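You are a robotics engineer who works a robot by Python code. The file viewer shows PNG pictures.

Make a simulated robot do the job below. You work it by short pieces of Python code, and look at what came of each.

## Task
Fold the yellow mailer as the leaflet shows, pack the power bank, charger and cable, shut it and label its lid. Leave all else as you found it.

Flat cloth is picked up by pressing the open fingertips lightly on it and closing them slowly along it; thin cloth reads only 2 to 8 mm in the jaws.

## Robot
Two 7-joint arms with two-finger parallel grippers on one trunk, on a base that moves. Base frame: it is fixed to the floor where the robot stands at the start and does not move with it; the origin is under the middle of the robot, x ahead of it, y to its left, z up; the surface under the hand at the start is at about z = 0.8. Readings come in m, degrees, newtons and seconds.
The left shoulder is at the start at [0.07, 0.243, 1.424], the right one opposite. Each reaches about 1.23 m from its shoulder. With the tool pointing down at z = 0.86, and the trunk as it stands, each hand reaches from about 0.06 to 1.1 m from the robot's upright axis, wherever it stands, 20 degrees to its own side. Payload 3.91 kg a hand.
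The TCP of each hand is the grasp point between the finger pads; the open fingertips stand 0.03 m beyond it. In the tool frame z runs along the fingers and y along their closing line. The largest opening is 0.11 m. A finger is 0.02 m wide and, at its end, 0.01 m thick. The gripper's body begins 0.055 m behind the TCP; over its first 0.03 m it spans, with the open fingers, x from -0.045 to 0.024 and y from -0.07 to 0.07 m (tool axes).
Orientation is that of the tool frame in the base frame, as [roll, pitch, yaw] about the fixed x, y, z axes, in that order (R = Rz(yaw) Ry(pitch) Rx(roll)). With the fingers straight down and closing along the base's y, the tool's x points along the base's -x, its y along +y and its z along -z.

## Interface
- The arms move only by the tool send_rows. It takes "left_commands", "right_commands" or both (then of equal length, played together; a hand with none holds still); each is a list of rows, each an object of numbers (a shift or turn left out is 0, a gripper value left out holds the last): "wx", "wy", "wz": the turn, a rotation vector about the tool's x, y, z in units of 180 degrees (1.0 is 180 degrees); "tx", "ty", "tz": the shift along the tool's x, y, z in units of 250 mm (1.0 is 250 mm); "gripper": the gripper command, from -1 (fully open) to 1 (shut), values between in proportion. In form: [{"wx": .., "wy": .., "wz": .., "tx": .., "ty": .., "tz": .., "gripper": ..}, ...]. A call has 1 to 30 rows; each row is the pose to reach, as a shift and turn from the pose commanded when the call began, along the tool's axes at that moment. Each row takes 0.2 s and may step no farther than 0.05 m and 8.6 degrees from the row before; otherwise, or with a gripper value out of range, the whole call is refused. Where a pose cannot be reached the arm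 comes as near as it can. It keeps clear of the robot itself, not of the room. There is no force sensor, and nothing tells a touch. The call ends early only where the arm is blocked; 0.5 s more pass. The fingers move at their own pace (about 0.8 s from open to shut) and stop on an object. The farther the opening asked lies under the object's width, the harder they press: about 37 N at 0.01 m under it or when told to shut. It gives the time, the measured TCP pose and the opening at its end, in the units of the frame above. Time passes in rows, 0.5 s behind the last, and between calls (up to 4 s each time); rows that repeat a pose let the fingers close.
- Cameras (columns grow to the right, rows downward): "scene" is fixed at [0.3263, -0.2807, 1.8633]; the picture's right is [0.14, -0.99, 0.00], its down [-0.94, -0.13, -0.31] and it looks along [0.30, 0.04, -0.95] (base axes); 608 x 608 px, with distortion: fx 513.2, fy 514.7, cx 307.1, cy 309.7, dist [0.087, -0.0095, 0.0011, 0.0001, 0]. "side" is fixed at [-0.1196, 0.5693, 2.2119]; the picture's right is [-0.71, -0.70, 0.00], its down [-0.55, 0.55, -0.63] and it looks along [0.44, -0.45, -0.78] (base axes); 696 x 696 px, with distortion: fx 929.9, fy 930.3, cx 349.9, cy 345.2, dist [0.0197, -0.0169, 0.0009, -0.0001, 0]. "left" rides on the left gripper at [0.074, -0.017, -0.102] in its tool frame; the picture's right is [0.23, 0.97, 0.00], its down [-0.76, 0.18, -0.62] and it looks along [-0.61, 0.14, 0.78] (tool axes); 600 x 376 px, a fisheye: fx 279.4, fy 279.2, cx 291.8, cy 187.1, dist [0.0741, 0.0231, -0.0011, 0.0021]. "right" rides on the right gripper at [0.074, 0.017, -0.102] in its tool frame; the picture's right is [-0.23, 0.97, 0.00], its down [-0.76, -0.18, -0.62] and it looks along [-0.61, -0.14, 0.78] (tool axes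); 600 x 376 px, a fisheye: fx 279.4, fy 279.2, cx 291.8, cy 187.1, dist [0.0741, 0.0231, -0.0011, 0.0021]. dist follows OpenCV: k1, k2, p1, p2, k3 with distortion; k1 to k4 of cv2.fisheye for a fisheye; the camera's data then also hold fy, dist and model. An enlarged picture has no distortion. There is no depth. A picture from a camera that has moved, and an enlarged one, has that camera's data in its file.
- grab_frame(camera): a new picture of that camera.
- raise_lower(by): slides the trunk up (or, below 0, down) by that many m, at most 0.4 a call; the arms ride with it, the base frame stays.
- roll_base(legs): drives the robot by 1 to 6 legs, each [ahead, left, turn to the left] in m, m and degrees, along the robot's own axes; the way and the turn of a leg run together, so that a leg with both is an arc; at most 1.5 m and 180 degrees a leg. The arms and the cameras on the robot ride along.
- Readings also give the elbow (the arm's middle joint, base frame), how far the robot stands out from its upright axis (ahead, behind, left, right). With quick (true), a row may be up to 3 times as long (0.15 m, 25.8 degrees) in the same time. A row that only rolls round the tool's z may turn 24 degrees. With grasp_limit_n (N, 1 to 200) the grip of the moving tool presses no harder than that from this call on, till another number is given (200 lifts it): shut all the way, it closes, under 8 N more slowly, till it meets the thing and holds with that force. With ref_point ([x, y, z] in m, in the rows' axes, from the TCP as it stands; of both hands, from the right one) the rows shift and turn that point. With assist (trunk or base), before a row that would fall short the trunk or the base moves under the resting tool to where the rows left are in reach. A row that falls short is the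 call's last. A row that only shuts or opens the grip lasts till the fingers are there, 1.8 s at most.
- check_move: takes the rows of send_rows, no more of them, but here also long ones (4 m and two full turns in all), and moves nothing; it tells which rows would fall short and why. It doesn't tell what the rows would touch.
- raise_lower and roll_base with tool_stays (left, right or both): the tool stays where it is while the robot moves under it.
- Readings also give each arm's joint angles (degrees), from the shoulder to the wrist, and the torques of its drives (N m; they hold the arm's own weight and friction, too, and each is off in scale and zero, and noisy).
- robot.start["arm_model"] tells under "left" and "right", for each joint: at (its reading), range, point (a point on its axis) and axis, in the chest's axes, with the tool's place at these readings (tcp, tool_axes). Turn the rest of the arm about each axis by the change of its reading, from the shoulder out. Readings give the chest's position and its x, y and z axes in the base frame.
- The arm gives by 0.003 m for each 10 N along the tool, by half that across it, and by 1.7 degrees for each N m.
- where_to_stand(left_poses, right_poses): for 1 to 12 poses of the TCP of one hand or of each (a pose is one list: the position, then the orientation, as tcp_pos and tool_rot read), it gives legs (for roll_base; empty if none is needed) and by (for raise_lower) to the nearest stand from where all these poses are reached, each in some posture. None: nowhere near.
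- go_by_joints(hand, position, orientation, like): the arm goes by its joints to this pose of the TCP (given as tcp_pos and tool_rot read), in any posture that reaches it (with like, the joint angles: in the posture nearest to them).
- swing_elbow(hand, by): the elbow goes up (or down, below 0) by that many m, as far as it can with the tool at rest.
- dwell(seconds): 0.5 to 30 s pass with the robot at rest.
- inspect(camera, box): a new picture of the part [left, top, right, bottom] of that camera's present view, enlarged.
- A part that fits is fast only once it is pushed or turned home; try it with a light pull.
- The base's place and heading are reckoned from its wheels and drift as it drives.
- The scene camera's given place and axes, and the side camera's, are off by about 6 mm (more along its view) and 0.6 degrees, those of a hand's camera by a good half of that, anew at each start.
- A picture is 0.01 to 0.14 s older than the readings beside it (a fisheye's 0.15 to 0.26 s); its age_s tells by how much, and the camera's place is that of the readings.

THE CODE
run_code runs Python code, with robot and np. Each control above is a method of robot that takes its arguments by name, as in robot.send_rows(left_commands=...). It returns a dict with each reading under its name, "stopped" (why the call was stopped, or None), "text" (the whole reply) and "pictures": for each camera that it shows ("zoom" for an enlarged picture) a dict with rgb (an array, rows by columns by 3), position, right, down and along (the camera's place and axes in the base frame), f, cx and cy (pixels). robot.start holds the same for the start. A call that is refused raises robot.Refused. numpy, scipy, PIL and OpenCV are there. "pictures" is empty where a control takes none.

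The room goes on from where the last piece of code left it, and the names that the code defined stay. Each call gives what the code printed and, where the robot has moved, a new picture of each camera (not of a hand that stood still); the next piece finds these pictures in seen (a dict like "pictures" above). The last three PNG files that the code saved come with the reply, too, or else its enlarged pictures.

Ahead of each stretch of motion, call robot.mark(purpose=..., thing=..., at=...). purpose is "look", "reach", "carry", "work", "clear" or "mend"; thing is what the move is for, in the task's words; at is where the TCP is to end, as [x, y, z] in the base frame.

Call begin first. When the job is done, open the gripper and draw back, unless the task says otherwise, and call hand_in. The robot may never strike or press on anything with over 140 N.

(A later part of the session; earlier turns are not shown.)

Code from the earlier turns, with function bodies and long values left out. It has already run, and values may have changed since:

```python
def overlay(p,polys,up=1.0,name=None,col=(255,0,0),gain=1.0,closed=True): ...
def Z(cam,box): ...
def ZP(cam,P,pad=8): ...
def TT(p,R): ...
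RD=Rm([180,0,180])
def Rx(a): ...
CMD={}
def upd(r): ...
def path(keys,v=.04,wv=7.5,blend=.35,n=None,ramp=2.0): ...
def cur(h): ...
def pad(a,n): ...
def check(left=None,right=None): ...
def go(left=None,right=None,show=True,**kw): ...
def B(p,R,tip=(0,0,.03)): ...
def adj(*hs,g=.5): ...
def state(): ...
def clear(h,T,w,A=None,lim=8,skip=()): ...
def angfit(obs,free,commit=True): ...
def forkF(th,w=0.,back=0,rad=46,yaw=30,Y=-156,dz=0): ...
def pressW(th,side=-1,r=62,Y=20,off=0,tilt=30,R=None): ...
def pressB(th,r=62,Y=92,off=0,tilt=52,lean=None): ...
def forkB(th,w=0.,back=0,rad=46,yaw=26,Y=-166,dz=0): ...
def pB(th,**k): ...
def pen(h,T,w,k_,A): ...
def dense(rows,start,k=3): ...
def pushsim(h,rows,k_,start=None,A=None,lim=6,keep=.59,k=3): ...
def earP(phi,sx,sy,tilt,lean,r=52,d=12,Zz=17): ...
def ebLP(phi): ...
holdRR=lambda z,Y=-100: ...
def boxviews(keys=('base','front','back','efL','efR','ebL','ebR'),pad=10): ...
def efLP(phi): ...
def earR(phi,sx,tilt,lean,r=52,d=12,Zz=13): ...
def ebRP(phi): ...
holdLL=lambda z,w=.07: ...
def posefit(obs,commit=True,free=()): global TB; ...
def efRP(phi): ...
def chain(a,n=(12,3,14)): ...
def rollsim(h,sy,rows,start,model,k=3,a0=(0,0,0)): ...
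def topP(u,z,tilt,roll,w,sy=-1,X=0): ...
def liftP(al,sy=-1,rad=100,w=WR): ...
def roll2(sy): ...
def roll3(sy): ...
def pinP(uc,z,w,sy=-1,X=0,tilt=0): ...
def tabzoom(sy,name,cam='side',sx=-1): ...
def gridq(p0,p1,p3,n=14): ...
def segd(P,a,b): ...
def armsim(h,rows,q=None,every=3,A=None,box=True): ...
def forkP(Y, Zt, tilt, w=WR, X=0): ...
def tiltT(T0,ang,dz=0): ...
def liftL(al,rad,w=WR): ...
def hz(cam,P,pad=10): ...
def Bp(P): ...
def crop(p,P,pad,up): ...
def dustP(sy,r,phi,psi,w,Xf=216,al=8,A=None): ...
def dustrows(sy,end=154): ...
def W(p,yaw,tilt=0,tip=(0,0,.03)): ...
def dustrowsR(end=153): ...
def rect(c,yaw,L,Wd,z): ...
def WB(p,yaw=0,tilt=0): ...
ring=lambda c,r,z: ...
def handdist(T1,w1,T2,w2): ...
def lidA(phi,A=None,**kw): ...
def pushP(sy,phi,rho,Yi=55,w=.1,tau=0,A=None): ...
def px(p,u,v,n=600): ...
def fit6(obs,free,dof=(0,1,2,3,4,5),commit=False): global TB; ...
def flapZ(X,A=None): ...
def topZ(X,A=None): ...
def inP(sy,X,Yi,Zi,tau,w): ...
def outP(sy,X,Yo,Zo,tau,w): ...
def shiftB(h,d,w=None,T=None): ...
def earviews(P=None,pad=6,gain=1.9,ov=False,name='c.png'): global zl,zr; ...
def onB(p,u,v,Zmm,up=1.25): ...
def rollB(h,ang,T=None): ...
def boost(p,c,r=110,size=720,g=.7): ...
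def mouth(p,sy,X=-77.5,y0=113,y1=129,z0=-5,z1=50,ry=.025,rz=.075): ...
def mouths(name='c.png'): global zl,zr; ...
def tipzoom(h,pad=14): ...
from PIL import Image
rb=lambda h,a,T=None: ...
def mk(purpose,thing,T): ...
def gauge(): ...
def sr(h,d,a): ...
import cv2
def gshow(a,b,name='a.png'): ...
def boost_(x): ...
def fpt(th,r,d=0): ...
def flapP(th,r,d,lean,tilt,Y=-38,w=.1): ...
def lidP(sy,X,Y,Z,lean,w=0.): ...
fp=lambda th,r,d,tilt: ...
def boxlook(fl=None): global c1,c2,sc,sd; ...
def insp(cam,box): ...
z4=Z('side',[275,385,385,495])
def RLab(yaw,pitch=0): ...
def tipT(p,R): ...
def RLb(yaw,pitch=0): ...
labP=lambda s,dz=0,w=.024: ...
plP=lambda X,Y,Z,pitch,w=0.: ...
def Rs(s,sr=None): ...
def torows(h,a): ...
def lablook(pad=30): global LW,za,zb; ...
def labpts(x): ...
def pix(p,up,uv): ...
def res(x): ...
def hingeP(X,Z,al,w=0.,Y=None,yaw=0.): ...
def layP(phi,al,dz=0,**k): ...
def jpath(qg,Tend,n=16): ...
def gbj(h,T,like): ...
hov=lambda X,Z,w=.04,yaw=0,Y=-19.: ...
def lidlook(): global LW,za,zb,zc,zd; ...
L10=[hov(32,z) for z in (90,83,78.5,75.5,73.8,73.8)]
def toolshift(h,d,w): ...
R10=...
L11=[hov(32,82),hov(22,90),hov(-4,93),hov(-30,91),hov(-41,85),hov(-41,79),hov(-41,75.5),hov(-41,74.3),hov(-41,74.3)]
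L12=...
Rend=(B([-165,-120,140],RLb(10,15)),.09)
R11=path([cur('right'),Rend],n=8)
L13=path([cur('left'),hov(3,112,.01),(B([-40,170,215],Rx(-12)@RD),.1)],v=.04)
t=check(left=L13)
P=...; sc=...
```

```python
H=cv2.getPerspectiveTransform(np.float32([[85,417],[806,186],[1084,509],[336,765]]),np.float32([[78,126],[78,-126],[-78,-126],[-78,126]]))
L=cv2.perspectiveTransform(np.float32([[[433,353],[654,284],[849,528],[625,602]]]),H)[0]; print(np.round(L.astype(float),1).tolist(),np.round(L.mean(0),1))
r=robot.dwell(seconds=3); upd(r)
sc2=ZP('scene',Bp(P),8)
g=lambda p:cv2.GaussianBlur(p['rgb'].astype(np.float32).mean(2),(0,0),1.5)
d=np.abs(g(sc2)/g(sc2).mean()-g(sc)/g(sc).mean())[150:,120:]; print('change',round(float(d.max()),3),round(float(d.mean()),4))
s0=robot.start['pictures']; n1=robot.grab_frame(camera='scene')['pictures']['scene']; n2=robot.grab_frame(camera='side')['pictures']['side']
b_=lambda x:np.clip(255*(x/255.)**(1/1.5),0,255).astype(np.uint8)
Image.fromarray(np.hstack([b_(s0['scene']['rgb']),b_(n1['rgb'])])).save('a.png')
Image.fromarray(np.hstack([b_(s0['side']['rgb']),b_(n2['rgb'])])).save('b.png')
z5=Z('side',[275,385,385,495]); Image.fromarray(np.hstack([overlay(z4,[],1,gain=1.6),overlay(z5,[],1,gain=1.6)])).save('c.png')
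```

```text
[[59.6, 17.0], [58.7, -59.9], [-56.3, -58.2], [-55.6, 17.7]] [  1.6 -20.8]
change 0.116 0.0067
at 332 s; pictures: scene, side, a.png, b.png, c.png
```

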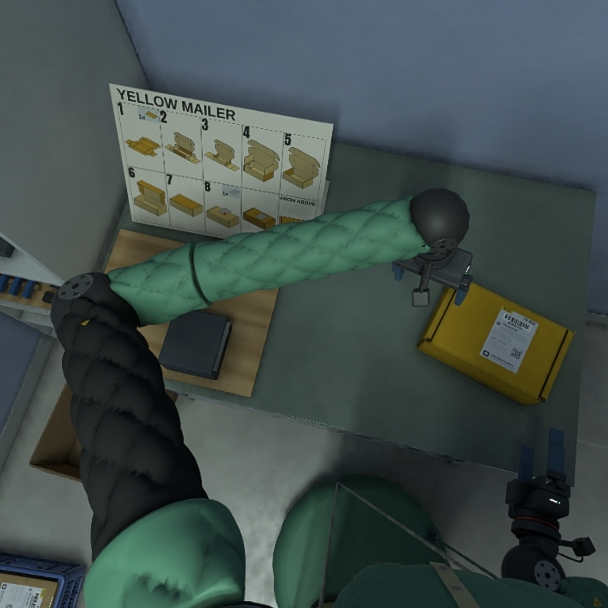

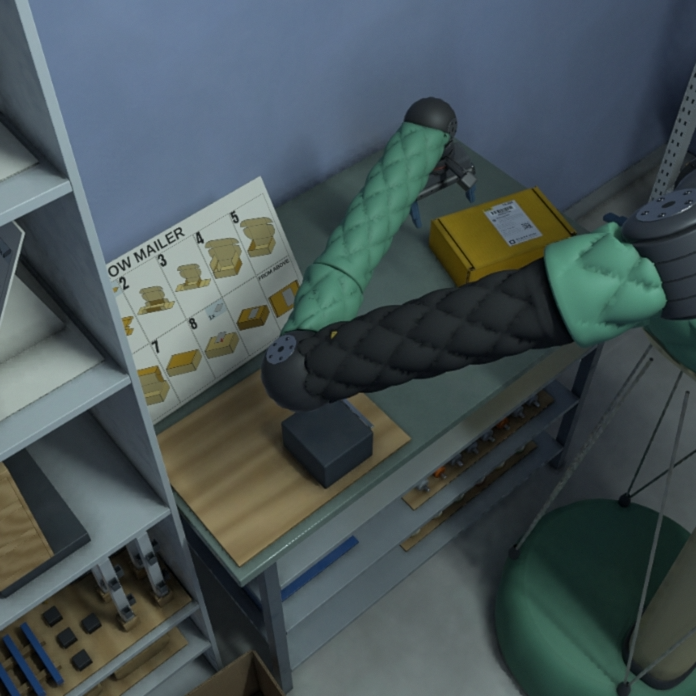

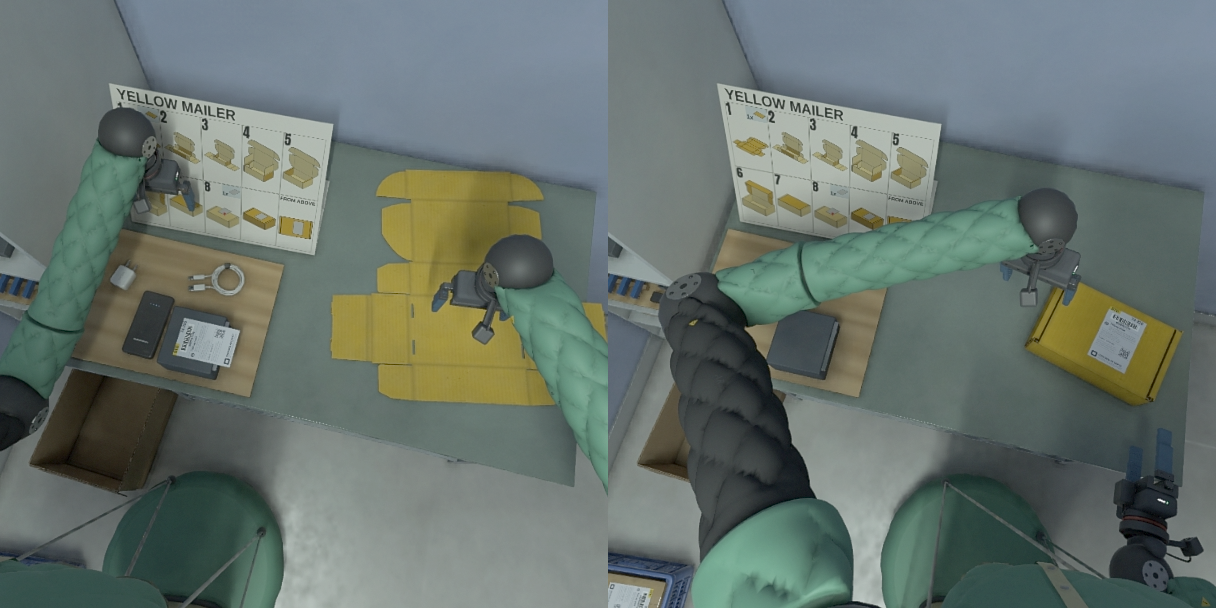

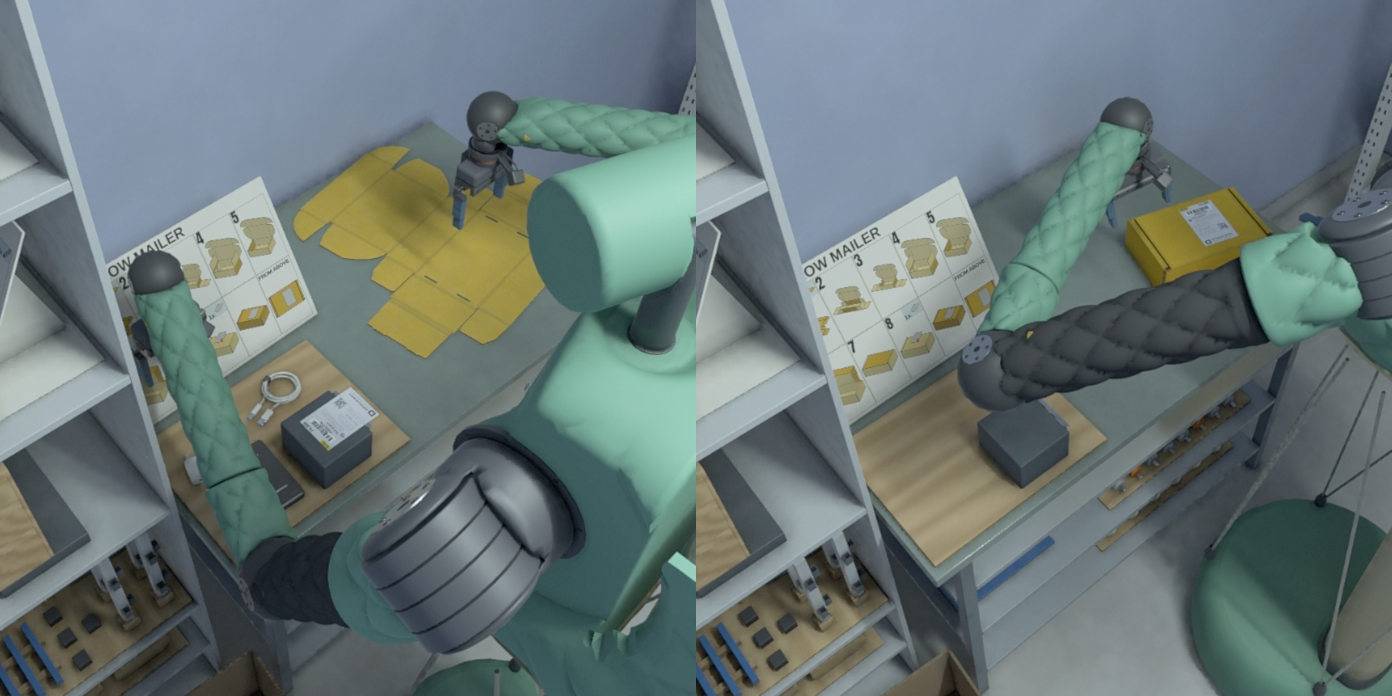

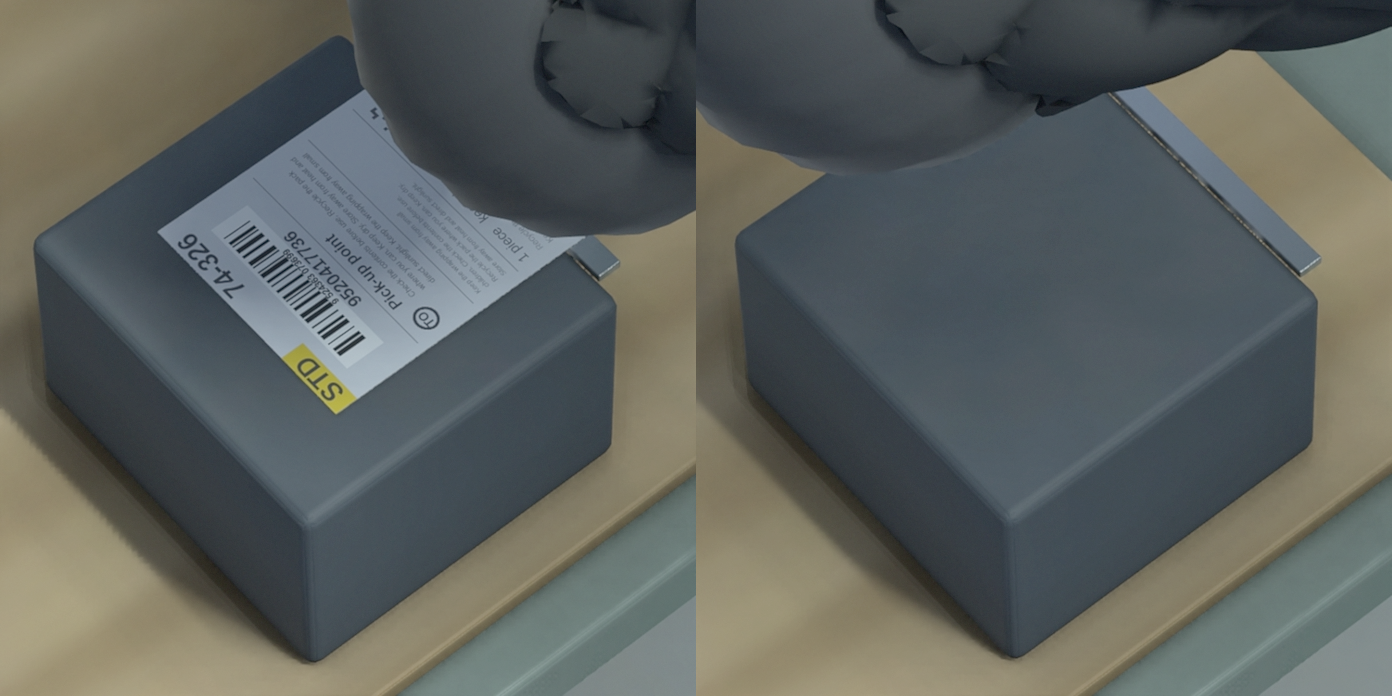

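Request:
hand_in()

```text
Handed in.
```

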